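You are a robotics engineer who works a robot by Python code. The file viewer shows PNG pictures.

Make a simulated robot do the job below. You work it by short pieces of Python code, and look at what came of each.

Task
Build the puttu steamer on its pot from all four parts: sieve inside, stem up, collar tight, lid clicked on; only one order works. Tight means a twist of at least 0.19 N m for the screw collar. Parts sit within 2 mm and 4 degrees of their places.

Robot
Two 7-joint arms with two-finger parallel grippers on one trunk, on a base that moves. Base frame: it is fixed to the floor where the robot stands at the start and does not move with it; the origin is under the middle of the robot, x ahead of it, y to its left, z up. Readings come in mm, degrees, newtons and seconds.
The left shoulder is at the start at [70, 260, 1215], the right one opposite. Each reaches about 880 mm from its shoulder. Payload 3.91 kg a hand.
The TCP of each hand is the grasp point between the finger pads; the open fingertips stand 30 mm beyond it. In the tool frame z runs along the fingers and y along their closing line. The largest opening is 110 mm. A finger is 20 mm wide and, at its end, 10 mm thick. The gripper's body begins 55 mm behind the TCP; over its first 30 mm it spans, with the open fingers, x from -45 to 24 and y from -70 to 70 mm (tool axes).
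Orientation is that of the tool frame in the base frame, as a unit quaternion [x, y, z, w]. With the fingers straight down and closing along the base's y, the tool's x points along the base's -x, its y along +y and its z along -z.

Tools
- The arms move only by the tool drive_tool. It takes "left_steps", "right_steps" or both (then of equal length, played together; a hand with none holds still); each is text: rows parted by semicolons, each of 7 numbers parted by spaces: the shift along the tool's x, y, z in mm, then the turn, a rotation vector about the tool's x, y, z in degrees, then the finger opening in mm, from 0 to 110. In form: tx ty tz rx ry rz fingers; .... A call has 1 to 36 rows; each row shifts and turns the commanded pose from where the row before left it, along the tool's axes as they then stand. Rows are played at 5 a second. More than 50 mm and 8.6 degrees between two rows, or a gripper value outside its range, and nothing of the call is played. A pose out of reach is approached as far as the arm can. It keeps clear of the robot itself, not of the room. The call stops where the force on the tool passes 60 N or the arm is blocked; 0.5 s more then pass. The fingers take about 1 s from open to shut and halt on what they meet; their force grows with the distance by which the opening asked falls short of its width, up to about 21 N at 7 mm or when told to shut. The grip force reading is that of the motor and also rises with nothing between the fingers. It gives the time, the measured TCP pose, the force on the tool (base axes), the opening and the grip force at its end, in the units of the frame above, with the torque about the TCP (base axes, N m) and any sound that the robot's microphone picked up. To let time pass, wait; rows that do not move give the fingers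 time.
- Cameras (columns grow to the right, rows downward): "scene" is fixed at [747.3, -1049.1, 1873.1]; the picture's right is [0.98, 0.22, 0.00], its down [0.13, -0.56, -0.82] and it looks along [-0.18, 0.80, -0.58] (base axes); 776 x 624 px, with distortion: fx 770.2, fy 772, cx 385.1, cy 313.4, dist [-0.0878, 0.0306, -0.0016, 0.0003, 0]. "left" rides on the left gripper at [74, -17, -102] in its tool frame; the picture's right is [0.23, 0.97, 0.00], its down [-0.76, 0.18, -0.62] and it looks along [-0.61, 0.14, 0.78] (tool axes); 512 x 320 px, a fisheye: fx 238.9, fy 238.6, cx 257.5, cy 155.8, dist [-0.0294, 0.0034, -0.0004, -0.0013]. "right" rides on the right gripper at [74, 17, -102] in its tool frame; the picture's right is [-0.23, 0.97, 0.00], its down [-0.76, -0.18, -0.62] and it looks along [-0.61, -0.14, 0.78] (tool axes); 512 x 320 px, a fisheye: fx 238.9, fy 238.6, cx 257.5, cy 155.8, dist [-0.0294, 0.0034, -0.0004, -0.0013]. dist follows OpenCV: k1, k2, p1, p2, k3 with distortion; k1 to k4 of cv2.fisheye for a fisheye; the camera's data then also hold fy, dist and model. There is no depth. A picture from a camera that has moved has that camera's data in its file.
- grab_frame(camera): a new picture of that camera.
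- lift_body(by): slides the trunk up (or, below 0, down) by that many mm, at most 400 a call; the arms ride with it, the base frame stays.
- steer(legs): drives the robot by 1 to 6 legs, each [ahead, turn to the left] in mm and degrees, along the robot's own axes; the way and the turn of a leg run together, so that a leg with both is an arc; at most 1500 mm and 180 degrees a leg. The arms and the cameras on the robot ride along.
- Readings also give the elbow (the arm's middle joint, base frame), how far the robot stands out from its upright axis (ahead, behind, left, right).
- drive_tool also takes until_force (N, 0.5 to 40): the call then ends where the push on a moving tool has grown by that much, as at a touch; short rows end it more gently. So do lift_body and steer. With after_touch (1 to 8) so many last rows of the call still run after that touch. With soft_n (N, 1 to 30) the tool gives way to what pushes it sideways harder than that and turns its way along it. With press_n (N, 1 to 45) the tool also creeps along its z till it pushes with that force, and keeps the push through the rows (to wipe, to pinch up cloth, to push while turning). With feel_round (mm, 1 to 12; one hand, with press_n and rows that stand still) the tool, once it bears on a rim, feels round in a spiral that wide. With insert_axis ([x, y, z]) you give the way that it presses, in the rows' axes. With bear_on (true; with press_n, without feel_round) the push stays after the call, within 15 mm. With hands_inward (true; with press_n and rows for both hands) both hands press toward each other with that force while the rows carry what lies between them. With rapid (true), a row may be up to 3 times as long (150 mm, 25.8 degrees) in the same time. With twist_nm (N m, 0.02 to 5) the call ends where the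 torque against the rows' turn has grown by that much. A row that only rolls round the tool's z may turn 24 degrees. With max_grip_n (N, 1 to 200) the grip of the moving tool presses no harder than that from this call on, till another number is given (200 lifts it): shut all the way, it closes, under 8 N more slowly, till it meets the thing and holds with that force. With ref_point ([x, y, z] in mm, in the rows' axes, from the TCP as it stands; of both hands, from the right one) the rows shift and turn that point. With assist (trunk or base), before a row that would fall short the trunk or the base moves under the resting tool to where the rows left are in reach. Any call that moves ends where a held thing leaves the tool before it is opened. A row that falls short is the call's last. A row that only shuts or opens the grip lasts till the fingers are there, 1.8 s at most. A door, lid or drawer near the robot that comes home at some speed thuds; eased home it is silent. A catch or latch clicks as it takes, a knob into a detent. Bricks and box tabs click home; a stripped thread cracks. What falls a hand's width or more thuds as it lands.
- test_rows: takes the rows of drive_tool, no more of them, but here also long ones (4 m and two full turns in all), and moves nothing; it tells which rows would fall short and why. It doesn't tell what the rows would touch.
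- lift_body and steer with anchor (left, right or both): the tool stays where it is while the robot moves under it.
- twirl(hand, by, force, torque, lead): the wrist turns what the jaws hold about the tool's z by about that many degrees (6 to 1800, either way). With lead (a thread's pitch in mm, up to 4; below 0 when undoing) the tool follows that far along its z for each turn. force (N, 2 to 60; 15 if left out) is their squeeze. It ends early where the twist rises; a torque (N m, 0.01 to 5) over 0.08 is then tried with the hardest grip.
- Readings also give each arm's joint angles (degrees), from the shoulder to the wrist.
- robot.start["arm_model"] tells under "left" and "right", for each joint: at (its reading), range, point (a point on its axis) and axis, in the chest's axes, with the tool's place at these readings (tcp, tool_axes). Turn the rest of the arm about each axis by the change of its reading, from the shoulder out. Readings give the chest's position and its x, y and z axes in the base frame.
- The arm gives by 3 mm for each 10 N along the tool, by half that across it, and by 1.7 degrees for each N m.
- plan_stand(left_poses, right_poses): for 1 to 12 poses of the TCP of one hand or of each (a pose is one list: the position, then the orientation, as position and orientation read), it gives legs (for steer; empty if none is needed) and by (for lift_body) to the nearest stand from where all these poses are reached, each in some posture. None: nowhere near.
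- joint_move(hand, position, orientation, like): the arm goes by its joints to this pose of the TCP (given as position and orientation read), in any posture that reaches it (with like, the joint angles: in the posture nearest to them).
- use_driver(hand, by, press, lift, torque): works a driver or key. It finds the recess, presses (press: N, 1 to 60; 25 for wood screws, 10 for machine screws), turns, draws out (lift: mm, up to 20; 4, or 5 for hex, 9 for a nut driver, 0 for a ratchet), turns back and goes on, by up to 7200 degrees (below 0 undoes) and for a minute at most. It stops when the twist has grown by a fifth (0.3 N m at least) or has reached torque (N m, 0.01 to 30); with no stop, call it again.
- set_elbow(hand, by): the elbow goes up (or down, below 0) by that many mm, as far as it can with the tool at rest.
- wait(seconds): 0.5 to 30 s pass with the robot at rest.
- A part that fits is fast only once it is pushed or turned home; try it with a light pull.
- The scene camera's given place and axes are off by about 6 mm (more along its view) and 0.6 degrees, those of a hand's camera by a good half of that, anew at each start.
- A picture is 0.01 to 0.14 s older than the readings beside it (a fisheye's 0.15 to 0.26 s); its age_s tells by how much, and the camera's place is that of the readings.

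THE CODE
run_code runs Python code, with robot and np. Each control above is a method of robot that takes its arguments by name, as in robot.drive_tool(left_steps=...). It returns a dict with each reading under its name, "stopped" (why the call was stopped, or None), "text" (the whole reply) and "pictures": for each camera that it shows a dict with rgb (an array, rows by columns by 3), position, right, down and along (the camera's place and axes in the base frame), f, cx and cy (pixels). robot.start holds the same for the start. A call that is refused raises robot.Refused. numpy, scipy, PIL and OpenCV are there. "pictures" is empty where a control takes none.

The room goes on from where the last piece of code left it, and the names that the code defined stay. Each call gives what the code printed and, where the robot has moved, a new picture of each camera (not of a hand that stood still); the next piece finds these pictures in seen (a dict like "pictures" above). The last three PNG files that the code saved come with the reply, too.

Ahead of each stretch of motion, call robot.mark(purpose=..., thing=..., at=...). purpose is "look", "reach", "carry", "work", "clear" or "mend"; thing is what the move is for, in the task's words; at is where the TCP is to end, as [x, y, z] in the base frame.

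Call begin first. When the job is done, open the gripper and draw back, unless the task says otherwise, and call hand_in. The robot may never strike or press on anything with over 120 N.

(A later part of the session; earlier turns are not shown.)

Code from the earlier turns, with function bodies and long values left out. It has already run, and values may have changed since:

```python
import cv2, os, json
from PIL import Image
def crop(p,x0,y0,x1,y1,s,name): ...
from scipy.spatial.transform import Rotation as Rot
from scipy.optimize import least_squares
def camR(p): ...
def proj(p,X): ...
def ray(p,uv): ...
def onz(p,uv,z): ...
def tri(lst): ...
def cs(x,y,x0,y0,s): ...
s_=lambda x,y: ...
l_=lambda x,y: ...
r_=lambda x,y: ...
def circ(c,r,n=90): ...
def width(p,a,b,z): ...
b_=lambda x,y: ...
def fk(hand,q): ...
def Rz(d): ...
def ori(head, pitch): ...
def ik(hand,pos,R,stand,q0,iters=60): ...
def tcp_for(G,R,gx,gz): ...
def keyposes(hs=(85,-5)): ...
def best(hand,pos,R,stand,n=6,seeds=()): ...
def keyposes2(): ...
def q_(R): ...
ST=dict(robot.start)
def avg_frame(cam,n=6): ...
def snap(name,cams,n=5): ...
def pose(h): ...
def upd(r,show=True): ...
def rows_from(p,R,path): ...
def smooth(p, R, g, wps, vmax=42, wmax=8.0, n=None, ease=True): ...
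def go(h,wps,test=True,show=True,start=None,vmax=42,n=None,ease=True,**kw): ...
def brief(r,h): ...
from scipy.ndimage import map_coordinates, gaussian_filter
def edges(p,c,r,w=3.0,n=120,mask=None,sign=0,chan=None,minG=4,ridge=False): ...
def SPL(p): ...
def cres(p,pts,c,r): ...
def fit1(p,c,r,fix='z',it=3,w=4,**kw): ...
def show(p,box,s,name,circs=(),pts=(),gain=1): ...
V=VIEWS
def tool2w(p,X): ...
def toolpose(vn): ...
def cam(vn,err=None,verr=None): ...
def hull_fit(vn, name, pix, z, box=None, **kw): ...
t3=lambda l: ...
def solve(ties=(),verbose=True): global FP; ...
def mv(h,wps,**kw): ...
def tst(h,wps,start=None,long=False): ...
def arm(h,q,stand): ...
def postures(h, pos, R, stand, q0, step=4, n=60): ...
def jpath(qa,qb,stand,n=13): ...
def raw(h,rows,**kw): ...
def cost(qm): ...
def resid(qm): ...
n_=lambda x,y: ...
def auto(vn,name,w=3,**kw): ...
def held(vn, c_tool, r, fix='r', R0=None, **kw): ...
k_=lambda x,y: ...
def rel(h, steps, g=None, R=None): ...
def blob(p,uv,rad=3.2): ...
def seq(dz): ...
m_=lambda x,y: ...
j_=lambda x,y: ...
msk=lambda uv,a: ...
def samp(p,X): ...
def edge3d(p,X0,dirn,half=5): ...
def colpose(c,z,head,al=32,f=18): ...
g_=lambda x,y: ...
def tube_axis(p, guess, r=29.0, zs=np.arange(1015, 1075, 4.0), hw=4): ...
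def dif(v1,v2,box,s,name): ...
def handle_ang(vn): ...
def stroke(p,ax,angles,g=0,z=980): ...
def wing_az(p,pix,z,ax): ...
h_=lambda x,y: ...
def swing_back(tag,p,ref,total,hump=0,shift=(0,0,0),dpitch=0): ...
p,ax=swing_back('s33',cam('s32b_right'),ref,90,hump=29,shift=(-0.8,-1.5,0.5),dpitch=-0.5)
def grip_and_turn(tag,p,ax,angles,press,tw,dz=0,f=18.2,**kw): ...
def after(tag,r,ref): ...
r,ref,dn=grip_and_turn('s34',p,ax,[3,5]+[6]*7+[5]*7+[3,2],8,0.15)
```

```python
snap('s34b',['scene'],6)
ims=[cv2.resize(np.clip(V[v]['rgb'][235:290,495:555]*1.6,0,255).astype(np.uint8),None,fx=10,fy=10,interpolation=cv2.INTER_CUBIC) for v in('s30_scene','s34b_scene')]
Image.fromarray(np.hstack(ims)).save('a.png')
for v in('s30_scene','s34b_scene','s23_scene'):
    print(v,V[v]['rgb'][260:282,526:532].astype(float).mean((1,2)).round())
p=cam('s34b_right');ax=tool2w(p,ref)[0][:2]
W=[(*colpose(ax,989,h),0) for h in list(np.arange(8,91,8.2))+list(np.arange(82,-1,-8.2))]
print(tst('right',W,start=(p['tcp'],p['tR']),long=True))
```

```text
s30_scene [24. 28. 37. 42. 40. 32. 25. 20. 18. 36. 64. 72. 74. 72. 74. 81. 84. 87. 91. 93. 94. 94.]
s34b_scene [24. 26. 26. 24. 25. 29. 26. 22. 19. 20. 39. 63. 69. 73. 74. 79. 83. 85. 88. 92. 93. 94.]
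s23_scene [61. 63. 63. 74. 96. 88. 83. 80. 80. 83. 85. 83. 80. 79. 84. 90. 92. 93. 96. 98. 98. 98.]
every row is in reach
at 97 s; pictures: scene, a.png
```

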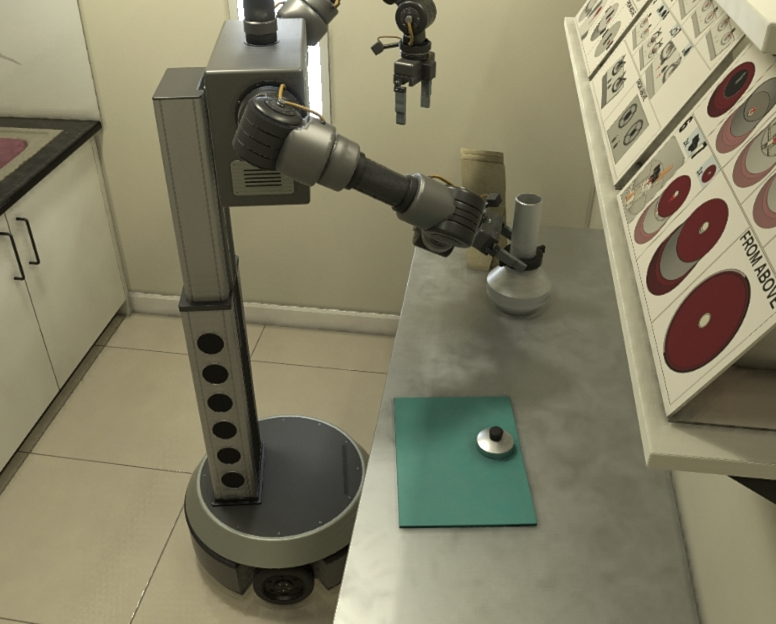

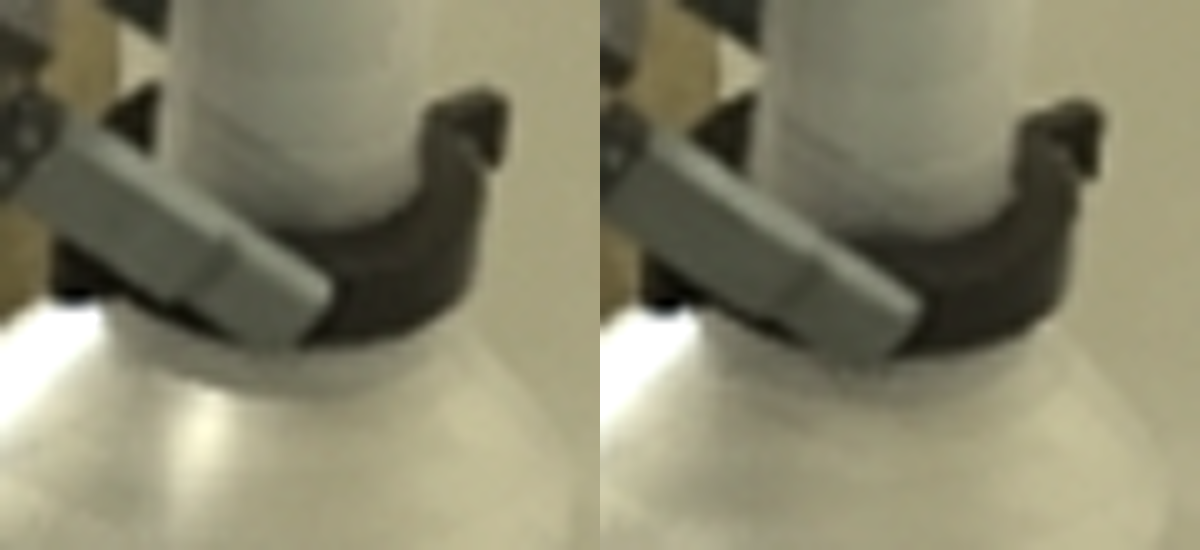

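```python
p,ax=swing_back('s35',cam('s34b_right'),ref,89,hump=0,shift=(-0.8,-0.8,1.5),dpitch=-0.3)
W=[(*colpose(ax,989,h),0) for h in list(np.arange(82,-1,-8.2))]
print(tst('right',W,start=(p['tcp'],p['tR']),long=True))
```

```text
t 101.1 stopped: None | pos [728.5 461.1 987.5] head 89.0 pitch 31.3 ytilt -0.45
  F [-0.3, 0.3, -0.1] M [-0.03, 0.03, 0.0] w 109.9 gf 0.2 q [53.1, 33.4, -70.3, 84.2, -35.2, 5.9, -129.6] elbow [594.3, 44.4, 1167.9]
  > right joints allow a turn about the tool's z of: [330.0, -80.0]
1 [128.7 128.7 128.7 128.7 128.7 128.7 128.7 128.8 128.7]
-1 [78.4 76.9 78.5 78.4 78.4 78.4]
tcp [728.904 461.581 988.257] ref [729.074 479.592] axis [729.34 480.87] (array([265.39, 147.73]), np.float64(92.25))
every row is in reach
at 101 s; pictures: scene, right, a.png
```

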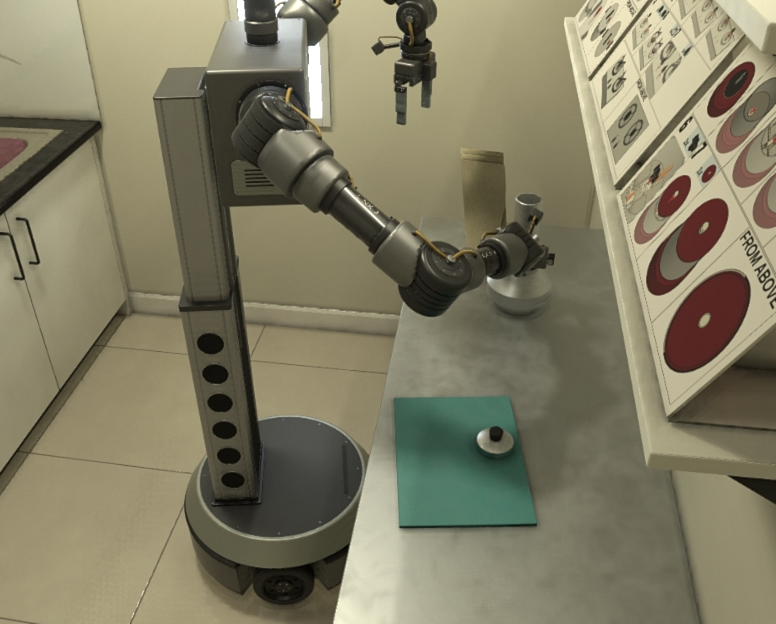

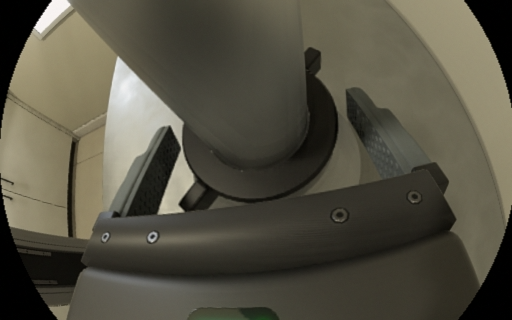

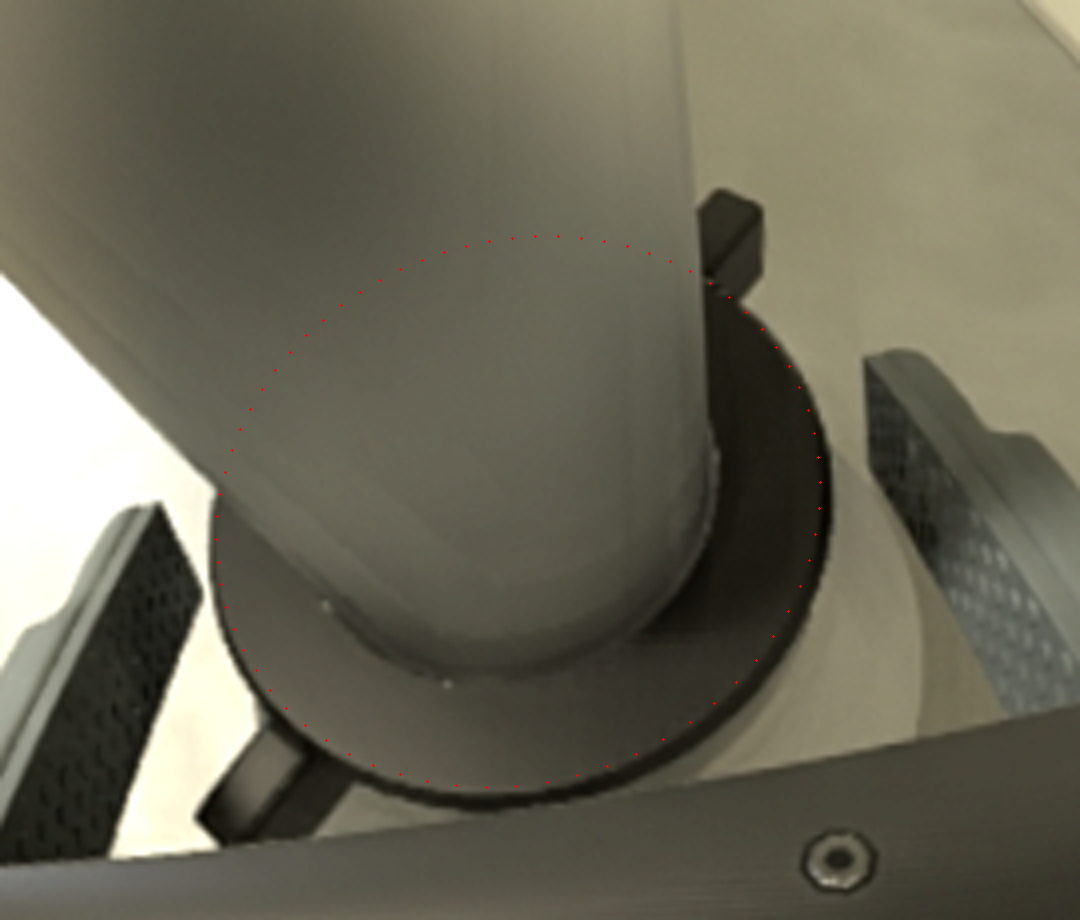

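```python
r,ref,dn=grip_and_turn('s36',p,ax,[3]+[5]*16+[3,2],9,0.15,dz=0.5)
```

```text
centre by [0.131 1.092 0.5  ]
t 102.2 stopped: None | pos [729.1 460.5 989.4] head 89.1 pitch 31.3 ytilt -0.41
  F [0.1, -1.9, -1.0] M [-0.06, 0.21, 0.0] w 91.7 gf 20.9 q [53.2, 33.4, -70.3, 84.1, -35.2, 5.8, -129.7] elbow [594.3, 42.3, 1170.7]
  > right joints allow a turn about the tool's z of: [330.0, -80.0]
1 [129.  128.9 129.  129.  129.  129.  129.  128.9 129. ]
-1 [78.4 77.3 78.4 78.4 78.5 78.4]
axis [730.43 479.98] expected [730.49  479.268]
t 106.4 stopped: None | pos [710.3 481.3 987.6] head 0.9 pitch 30.8 ytilt -0.41
  F [-2.3, -1.4, 11.7] M [-0.03, -0.2, 0.03] w 91.7 gf 20.8 q [64.1, 2.0, -125.8, 85.3, 84.6, -101.1, -131.4] elbow [596.2, 247.3, 1179.1]
  > right joints allow a turn about the tool's z of: [300.0, -150.0]
tcp [710.658 482.005 987.8  ] axis [729.7   482.321 975.003] twist about axis 0.056 handle (array([265.65, 148.16]), np.float64(91.72))
at 106 s; pictures: scene, right, a.png, c.png
```

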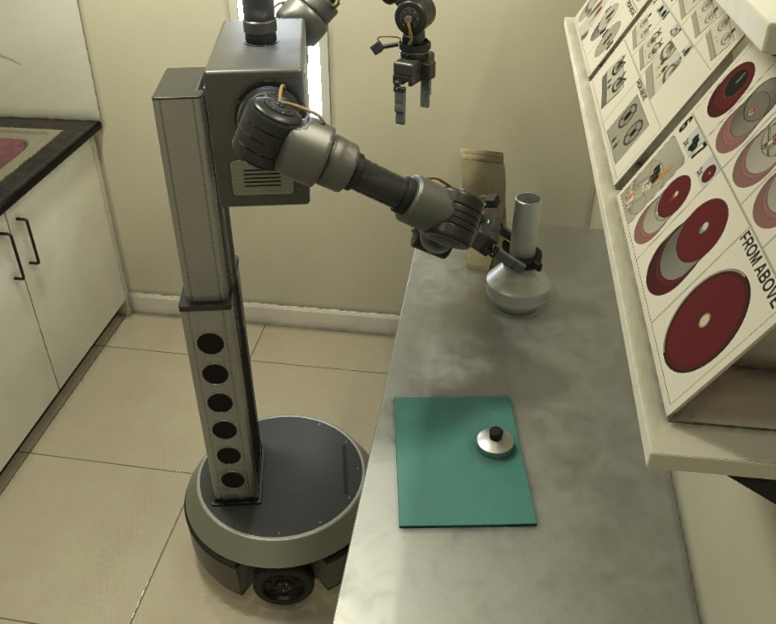

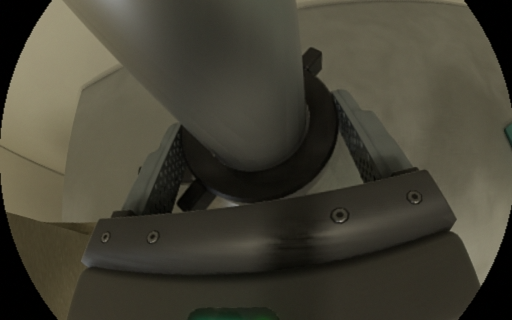

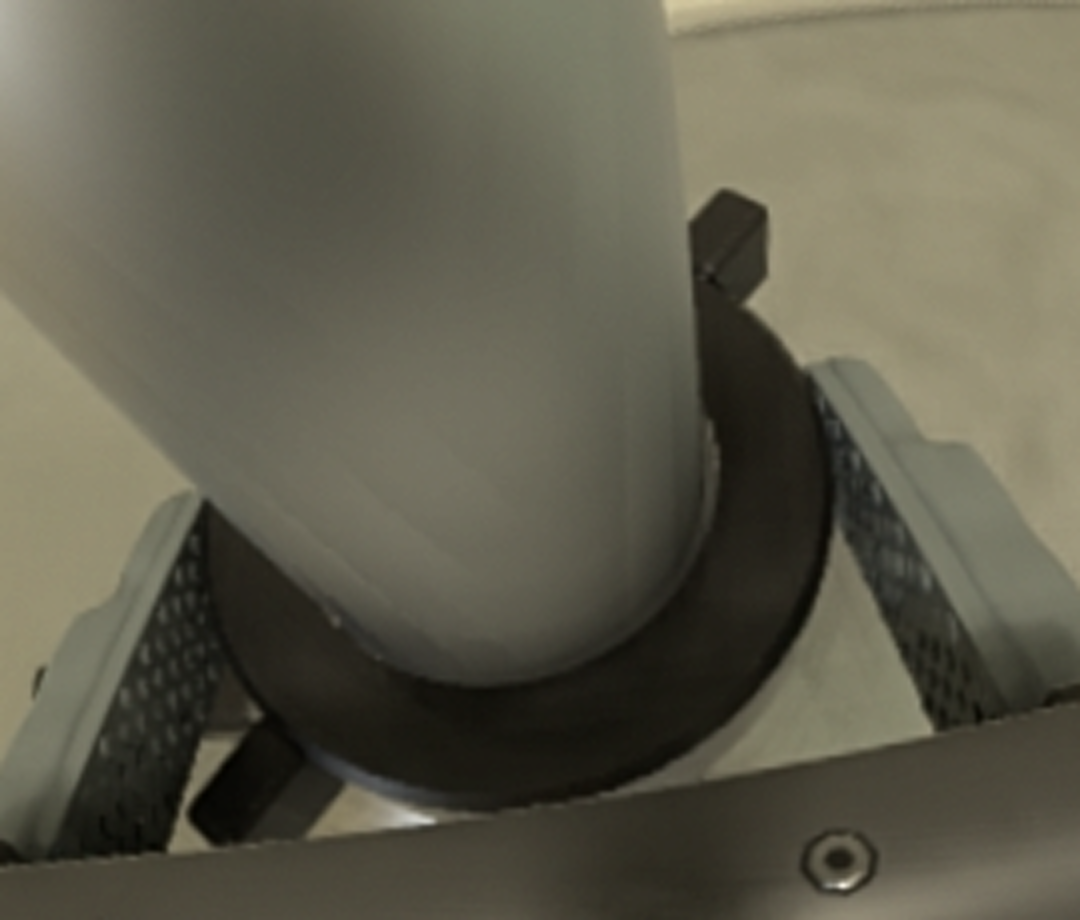

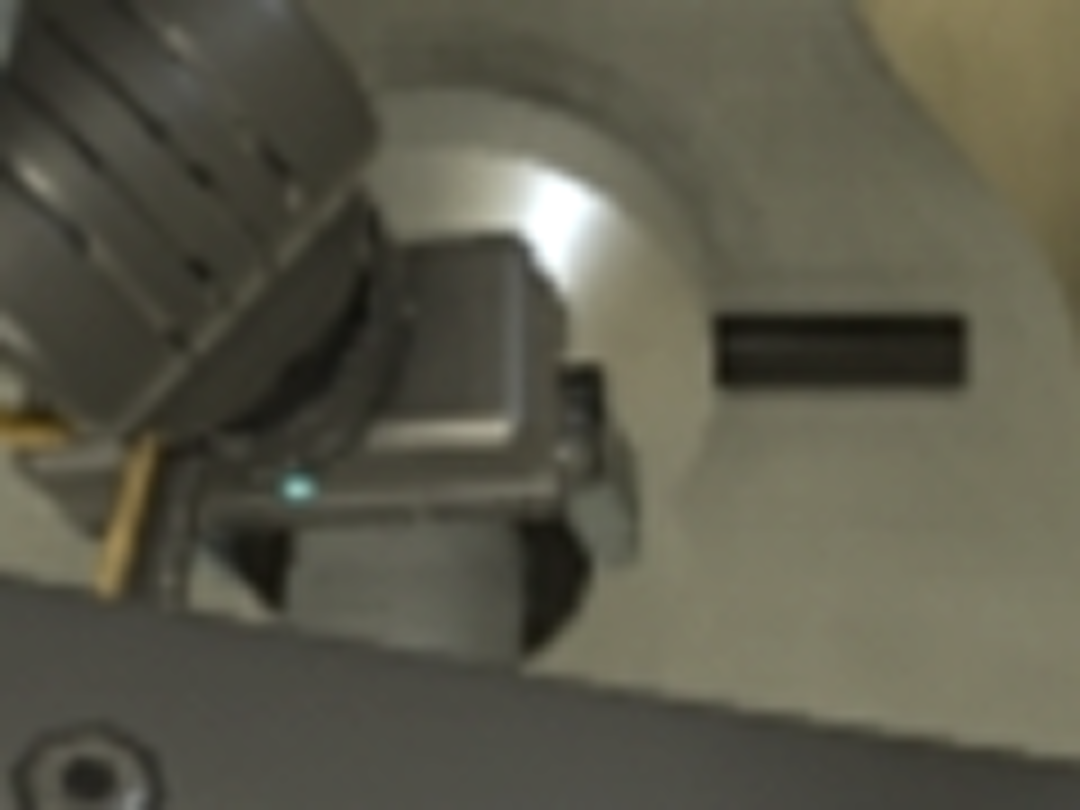

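```python
p,ax=swing_back('s37',cam('s36b_right'),ref,90,hump=29,shift=(-0.5,0,2.0),dpitch=-0.4)
if np.linalg.norm(ax-tool2w(p,ref)[0][:2])<4 and ST['stopped'] is None:
    os.replace('a.png','b.png')
    r,ref,dn=grip_and_turn('s38',p,ax,[3]+[5]*16+[3,2],10,0.15)
```

```text
t 110.0 stopped: None | pos [730.7 462.2 983.4] head 91.1 pitch 31.4 ytilt -0.85
  F [-0.1, 1.3, 0.1] M [0.01, 0.01, 0.01] w 109.9 gf 0.0 q [50.0, 31.1, -62.5, 80.7, -42.6, 6.5, -135.1] elbow [585.6, 50.0, 1153.5]
  > right joints allow a turn about the tool's z of: [330.0, -80.0]
1 [131.6 131.6 131.7 131.7 131.7 131.7 131.7 131.7 131.7]
-1 [82.7 82.7 82.6 82.7 82.6]
tcp [731.082 462.468 983.857] ref [730.629 481.372] axis [729.3  482.87] (array([265.79, 148.03]), np.float64(90.99))
centre by [-1.436  2.205  0.   ]
t 111.0 stopped: None | pos [729.7 463.  982.8] head 91.0 pitch 31.2 ytilt -0.39
  F [0.6, -1.9, 0.3] M [0.01, -0.06, -0.07] w 91.4 gf 20.6 q [49.7, 31.1, -62.5, 81.4, -42.1, 5.7, -135.2] elbow [585.1, 53.0, 1151.5]
  > right joints allow a turn about the tool's z of: [330.0, -80.0]
1 [130.1 130.1 130.1 130.1 130.1 130.1 130.2 130.1 130.1]
-1 [79.9 79.9 79.8 79.9 79.9]
axis [729.57 482.61] expected [729.197 481.655]
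t 115.0 stopped: None | pos [709.1 477.5 983.6] head 9.8 pitch 30.7 ytilt -0.34
  F [-4.0, -6.3, 12.4] M [-0.08, -0.1, -0.13] w 91.4 gf 20.8 q [40.2, 6.1, -88.4, 89.4, 86.0, -71.2, -171.9] elbow [518.5, 201.5, 1070.3]
  > right hand out of reach, approached as far as the arm can: row 17 (row 17: joint 5, 7 at its end (1 is at the shoulder); short by 1.0 mm and 2.0 degrees)
  > right joints allow a turn about the tool's z of: [130.0, 0.0]
tcp [710.07  478.836 983.204] axis [729.045 482.167 970.384] twist about axis -0.024 handle (array([266.27, 148.18]), np.float64(91.83))
at 115 s; pictures: scene, right, b.png, a.png, c.png
```

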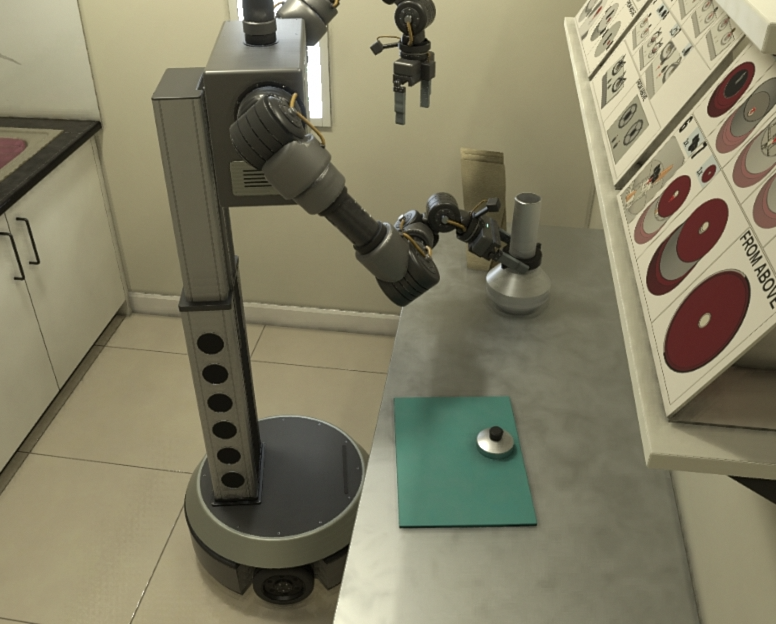

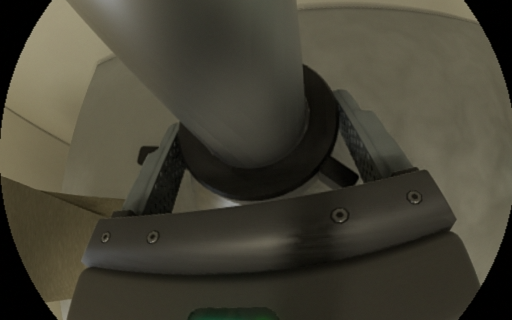

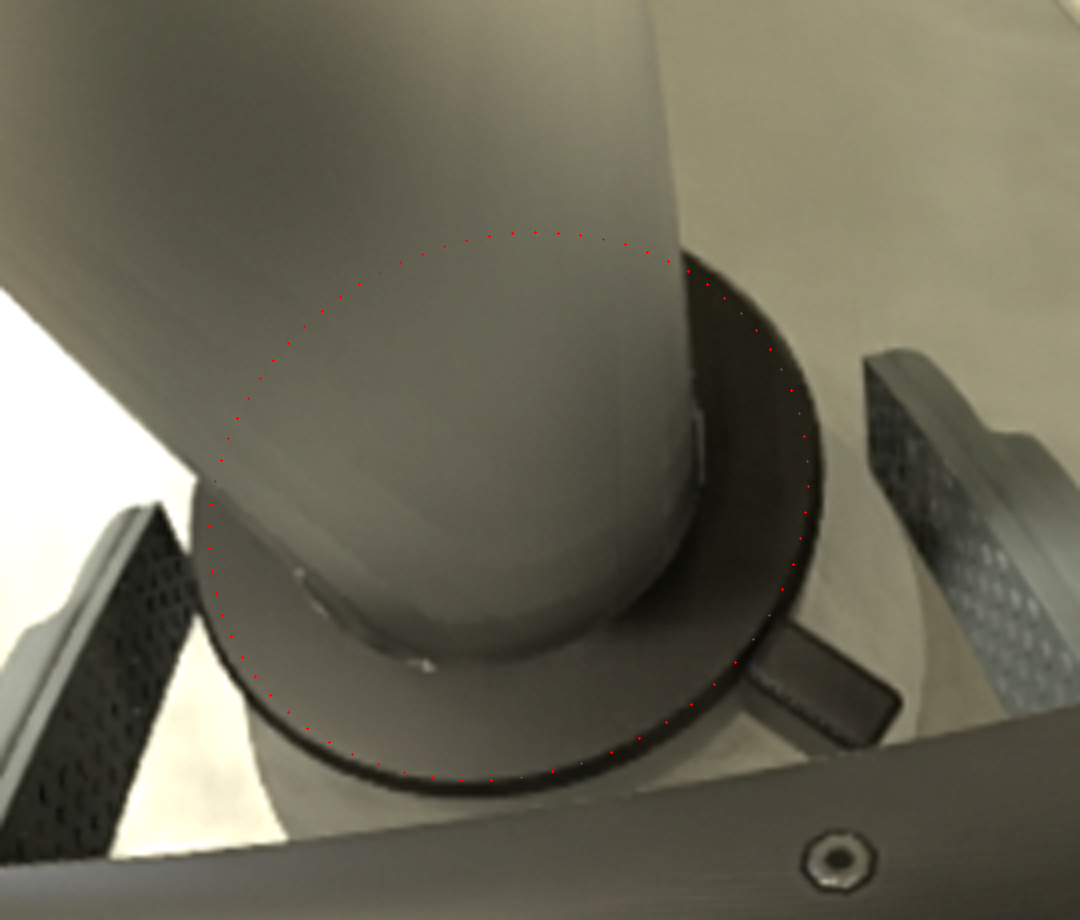

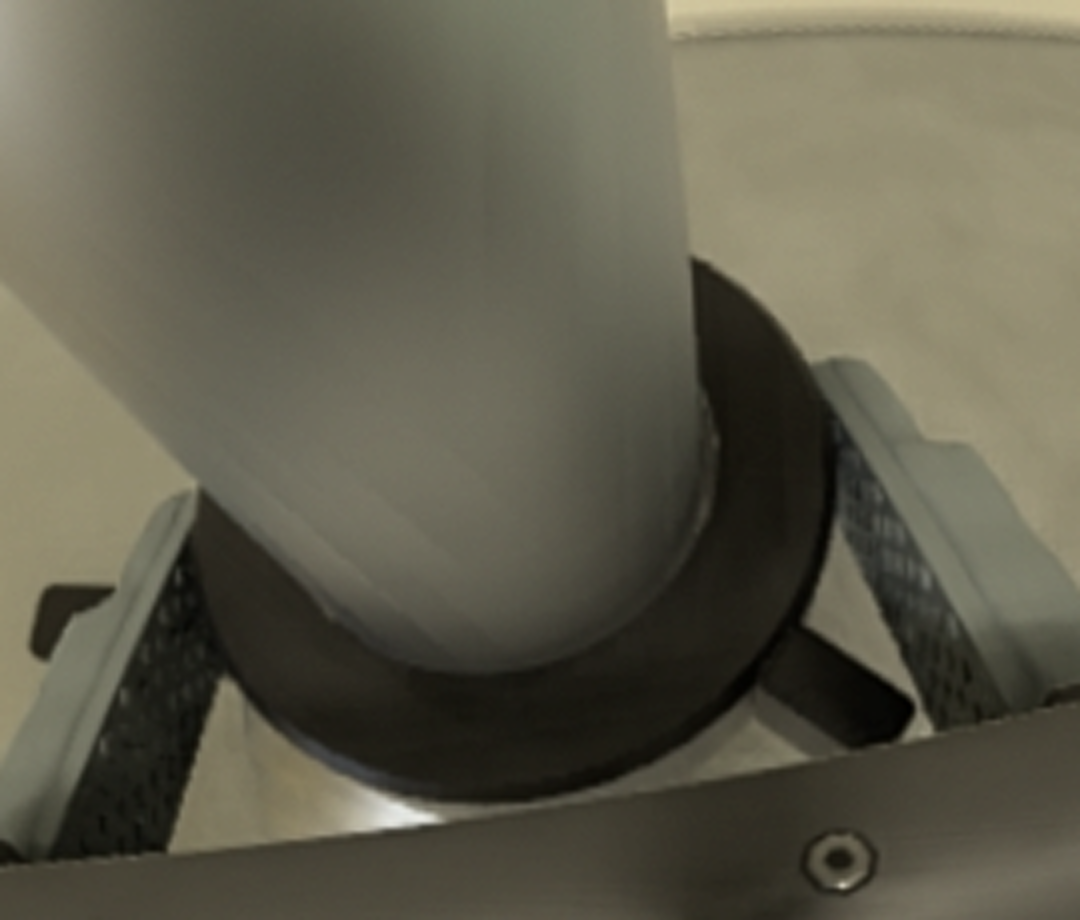

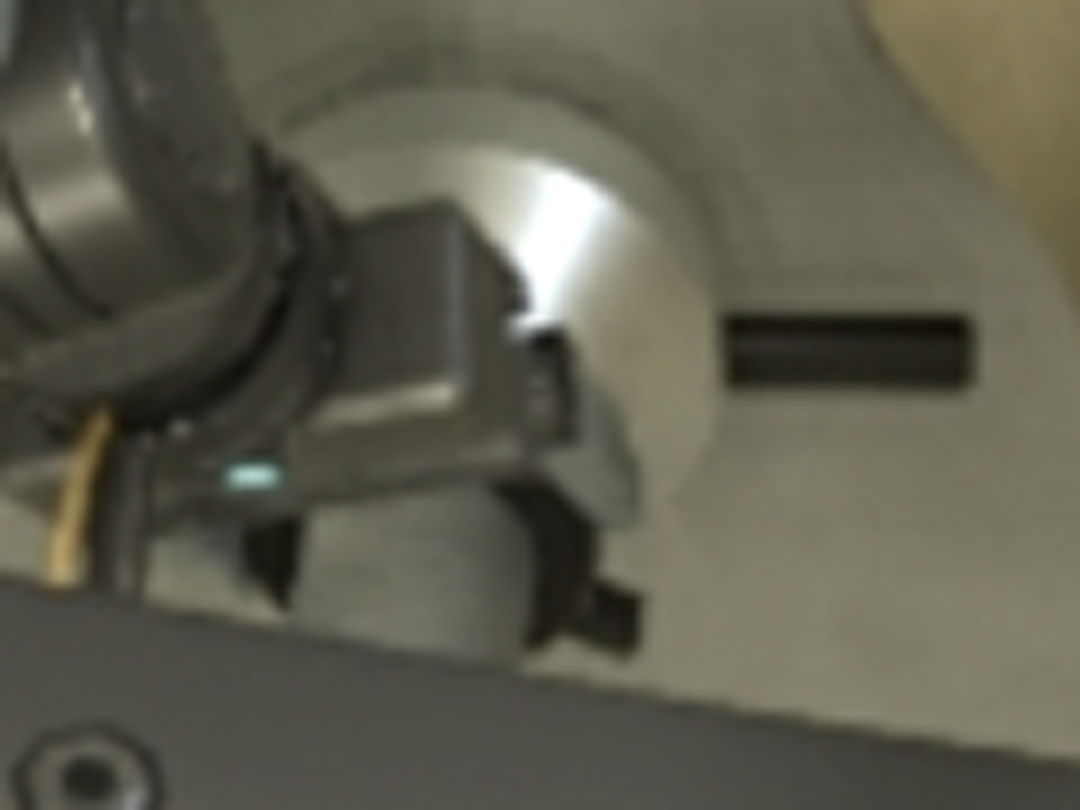

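```python
def collar_z(vn,z0,r=45.3):
    q=cam(vn);y=q['tR'][:,1];head=np.arctan2(y[0],-y[1]);c=np.r_[q['tcp'][:2]+19*np.array([np.cos(head),np.sin(head)]),z0]
    def mask(uv,a):
        return (uv[0]>312 and 85<uv[1]<150) or (uv[0]<225 and 135<uv[1]<178 and uv[0]<200) or (225<uv[0]<290 and uv[1]>170)
    for w in(5,2.5):
        pts=edges(q,c,r,w=w,mask=mask,sign=1,minG=3)
        o=least_squares(lambda v:cres(q,pts,v,r),c,loss='cauchy',f_scale=.4);c=o.x
    return c.round(1),len(pts),np.median(abs(o.fun)).round(2),(c[2]-q['tcp'][2]).round(1)
for vn,z in[('s25_right',878),('s28_right',1002),('s29_right',989),('s31_right',987),('s33_right',986),('s35_right',984),('s37_right',983),('s38b_right',982)]:print(vn,collar_z(vn,z))
snap('s38b',['scene'],6)
for v in('s30_scene','s34b_scene','s38b_scene'):
    print(v,V[v]['rgb'][260:282,526:532].astype(float).mean((1,2)).round(), V[v]['rgb'][190:210,526:530].astype(float).mean((1,2)).round())
```

```text
s25_right (array([621.8, -19.3, 878.8]), 38, np.float64(0.23), np.float64(-5.5))
s28_right (array([ 732.7,  482.9, 1002.2]), 41, np.float64(0.14), np.float64(-5.8))
s29_right (array([731.3, 483.3, 988.8]), 42, np.float64(0.27), np.float64(-5.5))
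s31_right (array([732.4, 480.5, 987. ]), 31, np.float64(0.13), np.float64(-5.0))
s33_right (array([730.6, 479.4, 986.6]), 45, np.float64(0.17), np.float64(-4.2))
s35_right (array([729.3, 479.1, 984.3]), 43, np.float64(0.12), np.float64(-4.0))
s37_right (array([729.5, 481.1, 984. ]), 42, np.float64(0.13), np.float64(0.2))
s38b_right (array([727.4, 481.7, 984.3]), 32, np.float64(0.13), np.float64(1.1))
s30_scene [24. 28. 37. 42. 40. 32. 25. 20. 18. 36. 64. 72. 74. 72. 74. 81. 84. 87. 91. 93. 94. 94.] [112. 115. 120.  81.  73.  71.  69.  69.  67.  66.  65.  63.  67. 102. 116.  87.  83.  84.  84.  85.]
s34b_scene [24. 26. 26. 24. 25. 29. 26. 22. 19. 20. 39. 63. 69. 73. 74. 79. 83. 85. 88. 92. 93. 94.] [112. 112. 113. 108.  77.  70.  69.  68.  65.  65.  64.  64.  60.  75. 138. 110.  85.  85.  86.  86.]
s38b_scene [20. 22. 24. 20. 20. 33. 44. 45. 37. 35. 50. 61. 66. 70. 78. 84. 85. 85. 87. 92. 94. 95.] [112. 114. 120.  80.  71.  71.  69.  66.  66.  64.  64.  62.  68. 108.  96.  87.  87.  87.  87.  87.]
at 115 s; pictures: none, as the robot has not moved
```

```python
p,ax=swing_back('s39',cam('s38b_right'),ref,88,hump=0,shift=(0,0,10),dpitch=-0.5)
print(collar_z('s39_right',983))
W=[(*colpose(ax,988,h),0) for h in list(np.arange(90,4,-8.2))]
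print(tst('right',W,start=(p['tcp'],p['tR']),long=True))
```

```text
t 119.1 stopped: None | pos [731.3 465.7 988.9] head 98.1 pitch 31.0 ytilt -0.64
  F [-0.3, -0.8, -0.1] M [-0.03, 0.02, 0.01] w 109.8 gf 0.0 q [54.9, 29.5, -67.3, 74.6, -45.4, 15.2, -139.2] elbow [602.2, 68.5, 1175.4]
  > right joints allow a turn about the tool's z of: [330.0, -80.0]
1 [136.8 136.8 136.8 136.8 136.8 136.8 136.8 136.8 136.8]
-1 [83.5 87.1 87.  87.1 87.1 88. ]
tcp [731.824 466.162 989.662] ref [728.976 485.132] axis [730.2  485.77] (array([266.38, 148.36]), np.float64(91.16))
(array([730. , 484. , 985.5]), 44, np.float64(0.1), np.float64(-4.2))
every row is in reach
at 119 s; pictures: scene, right, a.png
```

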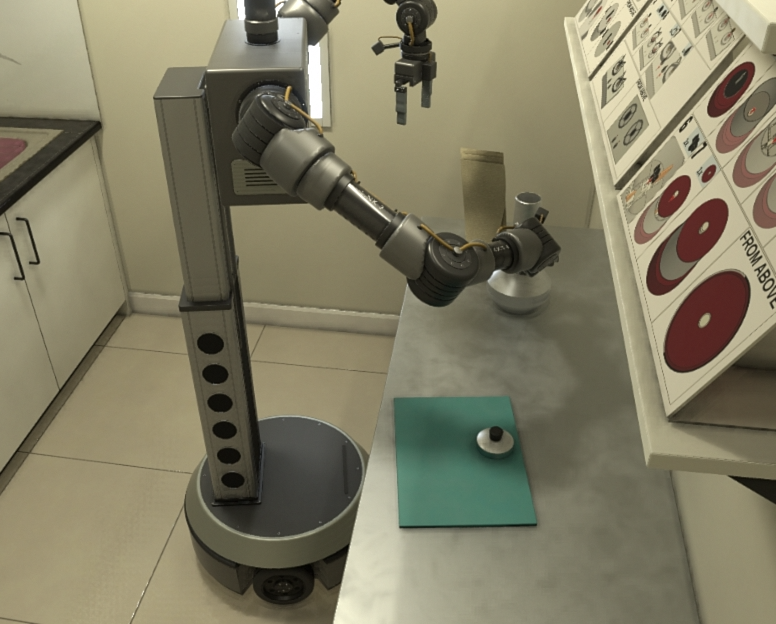

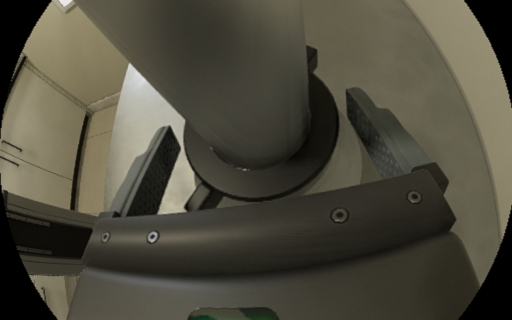

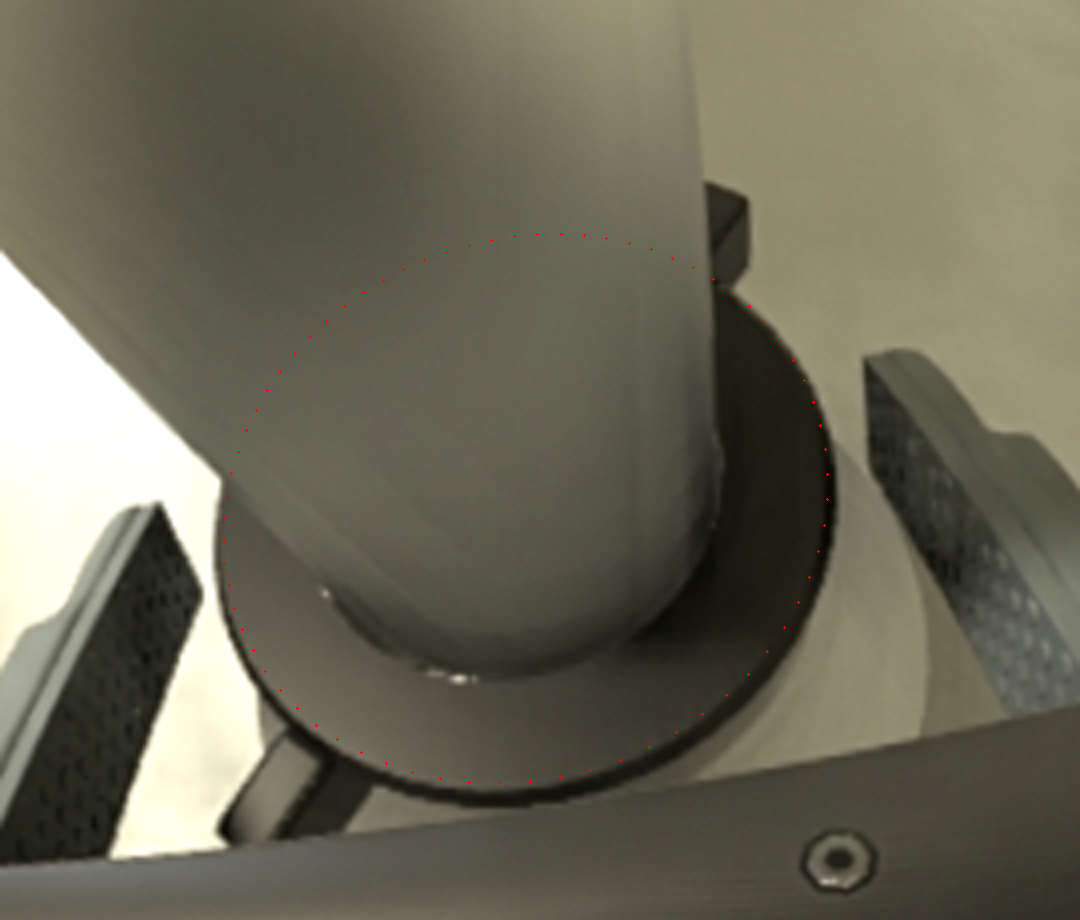

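```python
names=['s29_left','s31_left','s33_left','s35_left','s37_left','s39_left']
ims=[cv2.resize(np.clip(V[v]['rgb'][118:185,190:255]*1.5,0,255).astype(np.uint8),None,fx=7,fy=7,interpolation=cv2.INTER_CUBIC) for v in names]
Image.fromarray(np.vstack([np.hstack(ims[:3]),np.hstack(ims[3:])])).save('a.png')
def col_edges(vn,cols,rows,sign):
    p=V[vn];S_=SPL(p);out=[]
    for x in cols:
        y=np.arange(rows[0],rows[1],.05);v=np.mean([map_coordinates(S_[k],[y,np.full_like(y,x)],order=3,prefilter=False) for k in range(3)],0)
        g=np.gradient(v,.05)*sign;out.append(y[g.argmax()])
    return np.array(out)
for v in ['s23_left']+names:
    sh=col_edges(v,np.arange(214,228,1.),(123,131),1);lo=col_edges(v,np.arange(220,227,1.),(146,156),-1);tb=col_edges(v,np.arange(212,221,1.),(160,168),1)
    print(v,sh.mean().round(2),lo.mean().round(2),tb.mean().round(2),'| lower-shoulder',(lo.mean()-sh.mean()).round(2),'hole-shoulder',(tb.mean()-sh.mean()).round(2))
q=cam('s39_left');print(proj(q,[[690,495,985],[690,495,984],[691,495,985]]),proj(q,[[660,505,905],[661,505,905]]))
```

```text
s23_left 126.12 149.11 160.36 | lower-shoulder 22.99 hole-shoulder 34.23
s29_left 126.41 149.59 163.18 | lower-shoulder 23.17 hole-shoulder 36.77
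s31_left 126.91 150.09 163.4 | lower-shoulder 23.17 hole-shoulder 36.49
s33_left 126.32 149.9 162.39 | lower-shoulder 23.58 hole-shoulder 36.07
s35_left 126.49 150.57 162.42 | lower-shoulder 24.09 hole-shoulder 35.94
s37_left 125.78 149.53 161.56 | lower-shoulder 23.75 hole-shoulder 35.77
s39_left 125.91 149.39 161.19 | lower-shoulder 23.48 hole-shoulder 35.28
[[218.416 157.246]
 [218.476 156.952]
 [218.488 157.608]] [[225.292 125.47 ]
 [225.347 125.834]]
at 119 s; pictures: a.png
```

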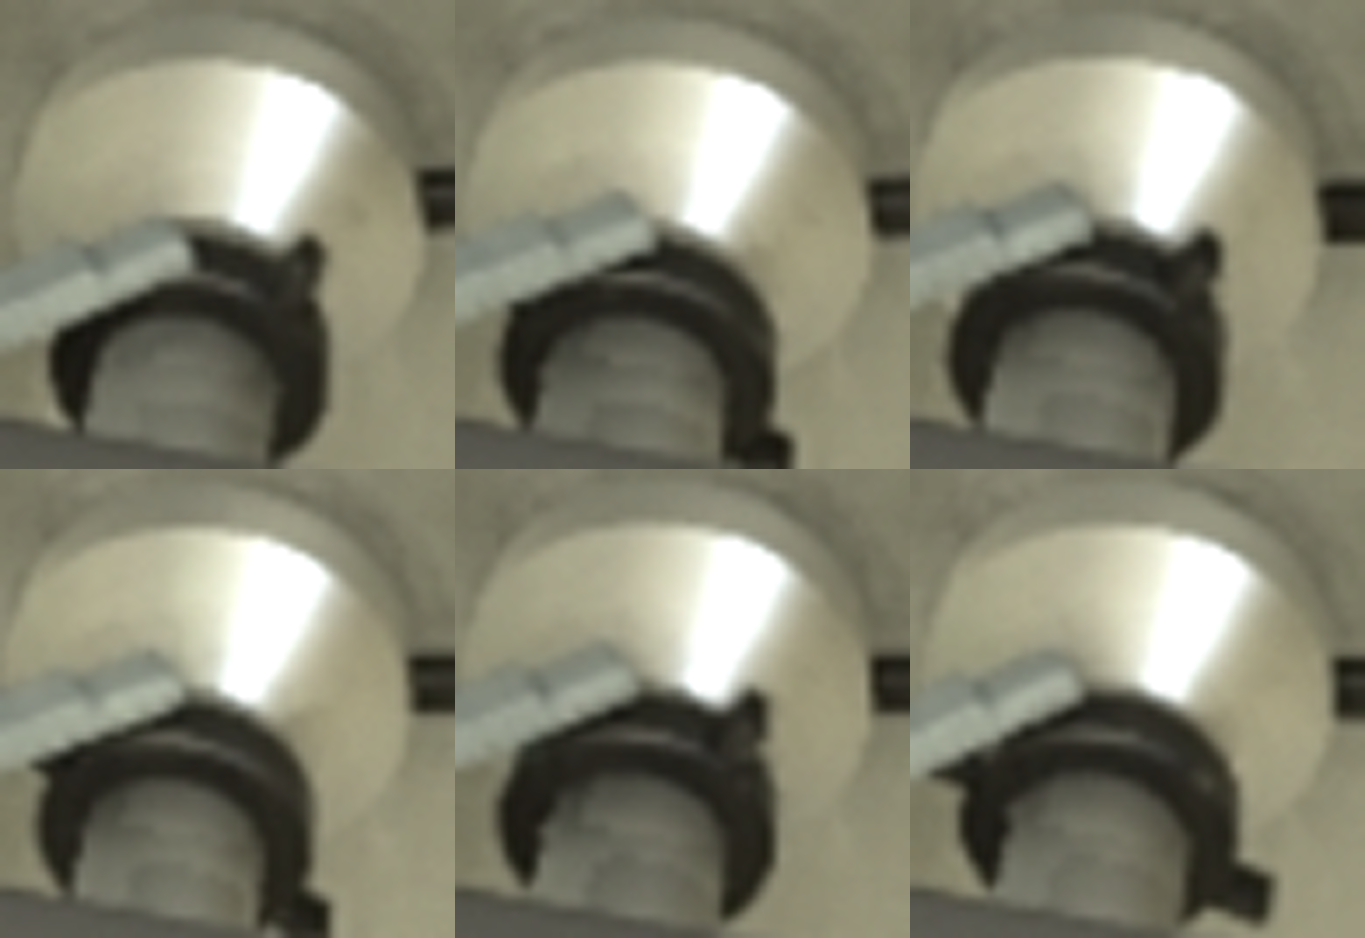

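```python
r,ref,dn=grip_and_turn('s40',p,ax-[0,0.8],[3]+[5]*16+[3,2],10,0.15,dz=-1)
```

```text
centre by [ 0.952  0.791 -1.   ]
t 120.2 stopped: None | pos [731.7 466.1 988.7] head 97.8 pitch 31.2 ytilt -0.15
  F [0.7, -0.6, 0.2] M [0.03, -0.01, -0.02] w 91.4 gf 20.9 q [54.7, 29.5, -67.3, 74.9, -44.9, 14.7, -139.3] elbow [600.4, 68.7, 1173.8]
  > right joints allow a turn about the tool's z of: [330.0, -70.0]
1 [136.8 136.8 136.7 136.8 136.8 136.7 136.8 136.7 136.8]
-1 [86.5 86.3 86.6 86.7 86.7 86.6]
axis [729.7  485.35] expected [729.445 484.358]
t 124.4 stopped: None | pos [710.8 478.6 988.5] head 10.9 pitch 30.5 ytilt -0.27
  F [-1.8, -2.2, 13.2] M [-0.2, -0.17, -0.07] w 91.4 gf 21.0 q [43.5, 7.4, -93.6, 90.2, 86.0, -74.0, -167.6] elbow [533.9, 198.9, 1087.7]
  > right hand out of reach, approached as far as the arm can: row 19 (row 19: joint 5, 7 at its end (1 is at the shoulder); short by 0.0 mm and 0.0 degrees)
  > right joints allow a turn about the tool's z of: [130.0, 0.0]
tcp [711.04  480.057 988.316] axis [729.995 483.784 975.574] twist about axis -0.035 handle (array([265.83, 149.46]), np.float64(89.52))
at 124 s; pictures: scene, right, a.png, c.png
```

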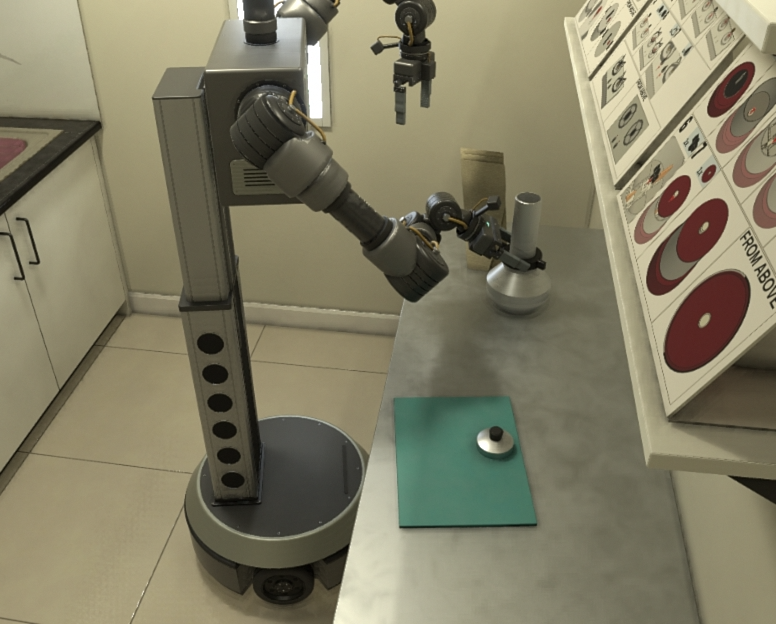

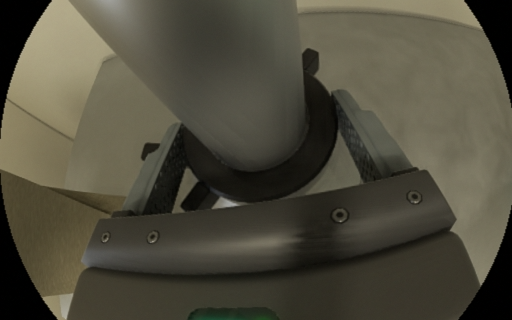

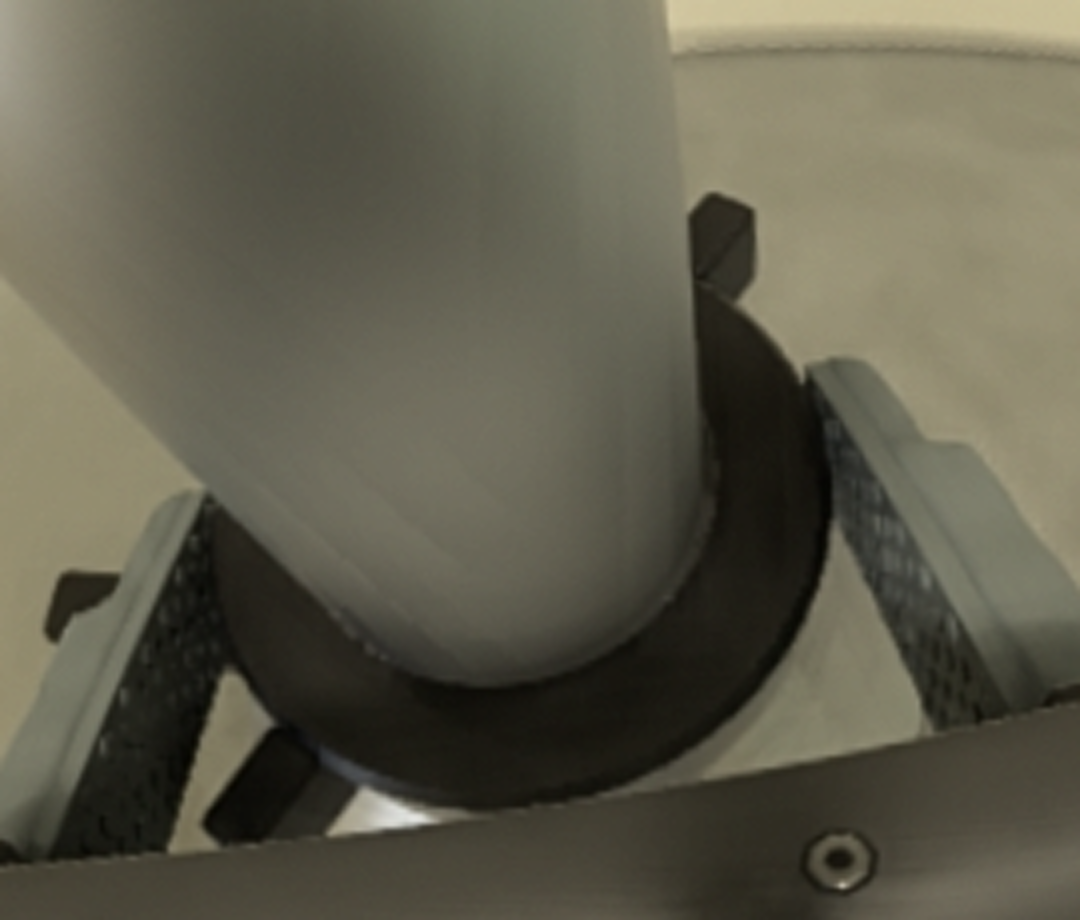

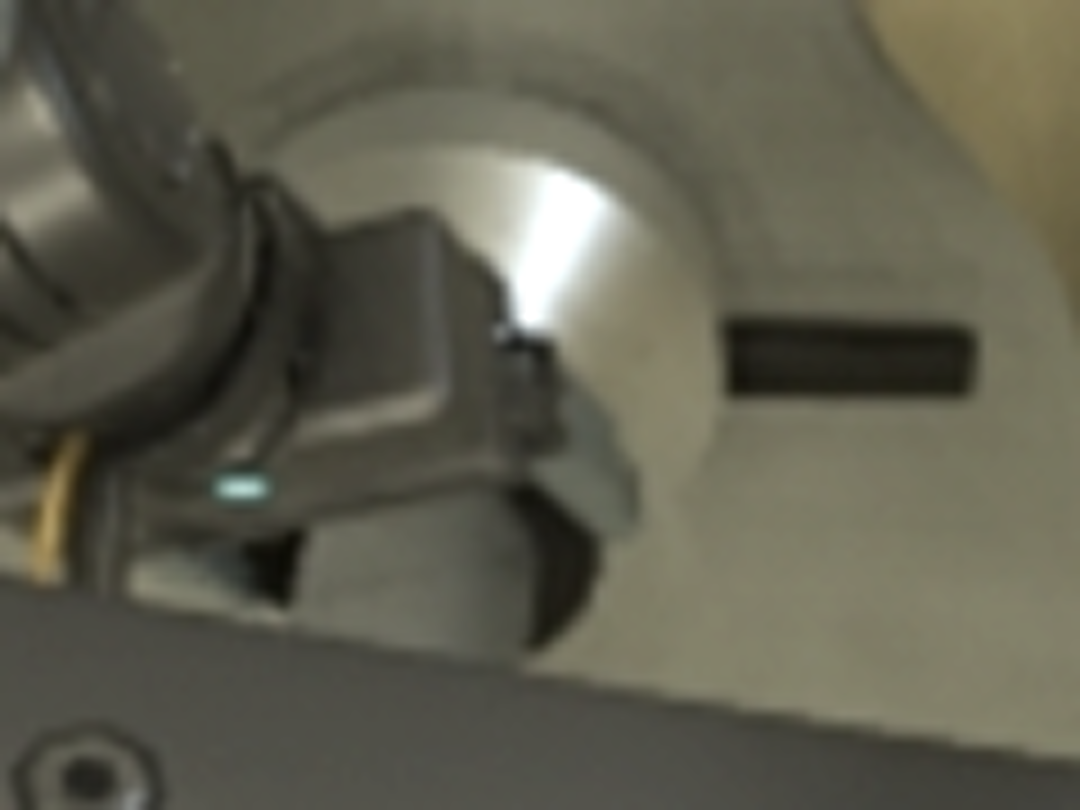

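```python
q=cam('s40b_right');axw=tool2w(q,ref)[0][:2];print(wing_az(q,[h_(280,728),h_(205,822),h_(318,765),h_(245,842)],983.5,axw))
p,ax=swing_back('s41',q,ref,91,hump=29,shift=(0,0,4.5),dpitch=-0.6)
print(collar_z('s41_right',983))
for v in['s41_left']:
    sh=col_edges(v,np.arange(214,228,1.),(123,131),1);tb=col_edges(v,np.arange(212,221,1.),(158,168),1);print('hole-shoulder',(tb.mean()-sh.mean()).round(2))
W=[(*colpose(ax,987,h),0) for h in list(np.arange(94,10,-8.2))]
print(tst('right',W,start=(p['tcp'],p['tR']),long=True))
```

```text
(array([143.4, 143.8, 153.1, 149.9]), array([46.4, 63.3, 47.2, 61.5]))
t 127.9 stopped: None | pos [734.4 465.6 990.5] head 101.4 pitch 31.2 ytilt -1.03
  F [-0.1, -0.2, -1.0] M [0.01, 0.01, 0.0] w 109.6 gf 0.0 q [54.5, 26.3, -61.6, 68.5, -54.0, 16.7, -146.4] elbow [604.1, 89.1, 1169.4]
  > right joints allow a turn about the tool's z of: [340.0, -80.0]
1 [143.3 143.3 143.3 143.3 143.3 143.3 143.3 145.2 143.3]
-1 [92.8 93.  92.9 92.9 93.  92.9]
tcp [734.501 466.94  990.71 ] ref [730.408 485.641] axis [729.77 484.38] (array([266.04, 149.26]), np.float64(89.95))
(array([729.7, 482.7, 983.8]), 42, np.float64(0.19), np.float64(-6.9))
hole-shoulder 35.0
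every row is in reach
at 128 s; pictures: scene, right, a.png
```

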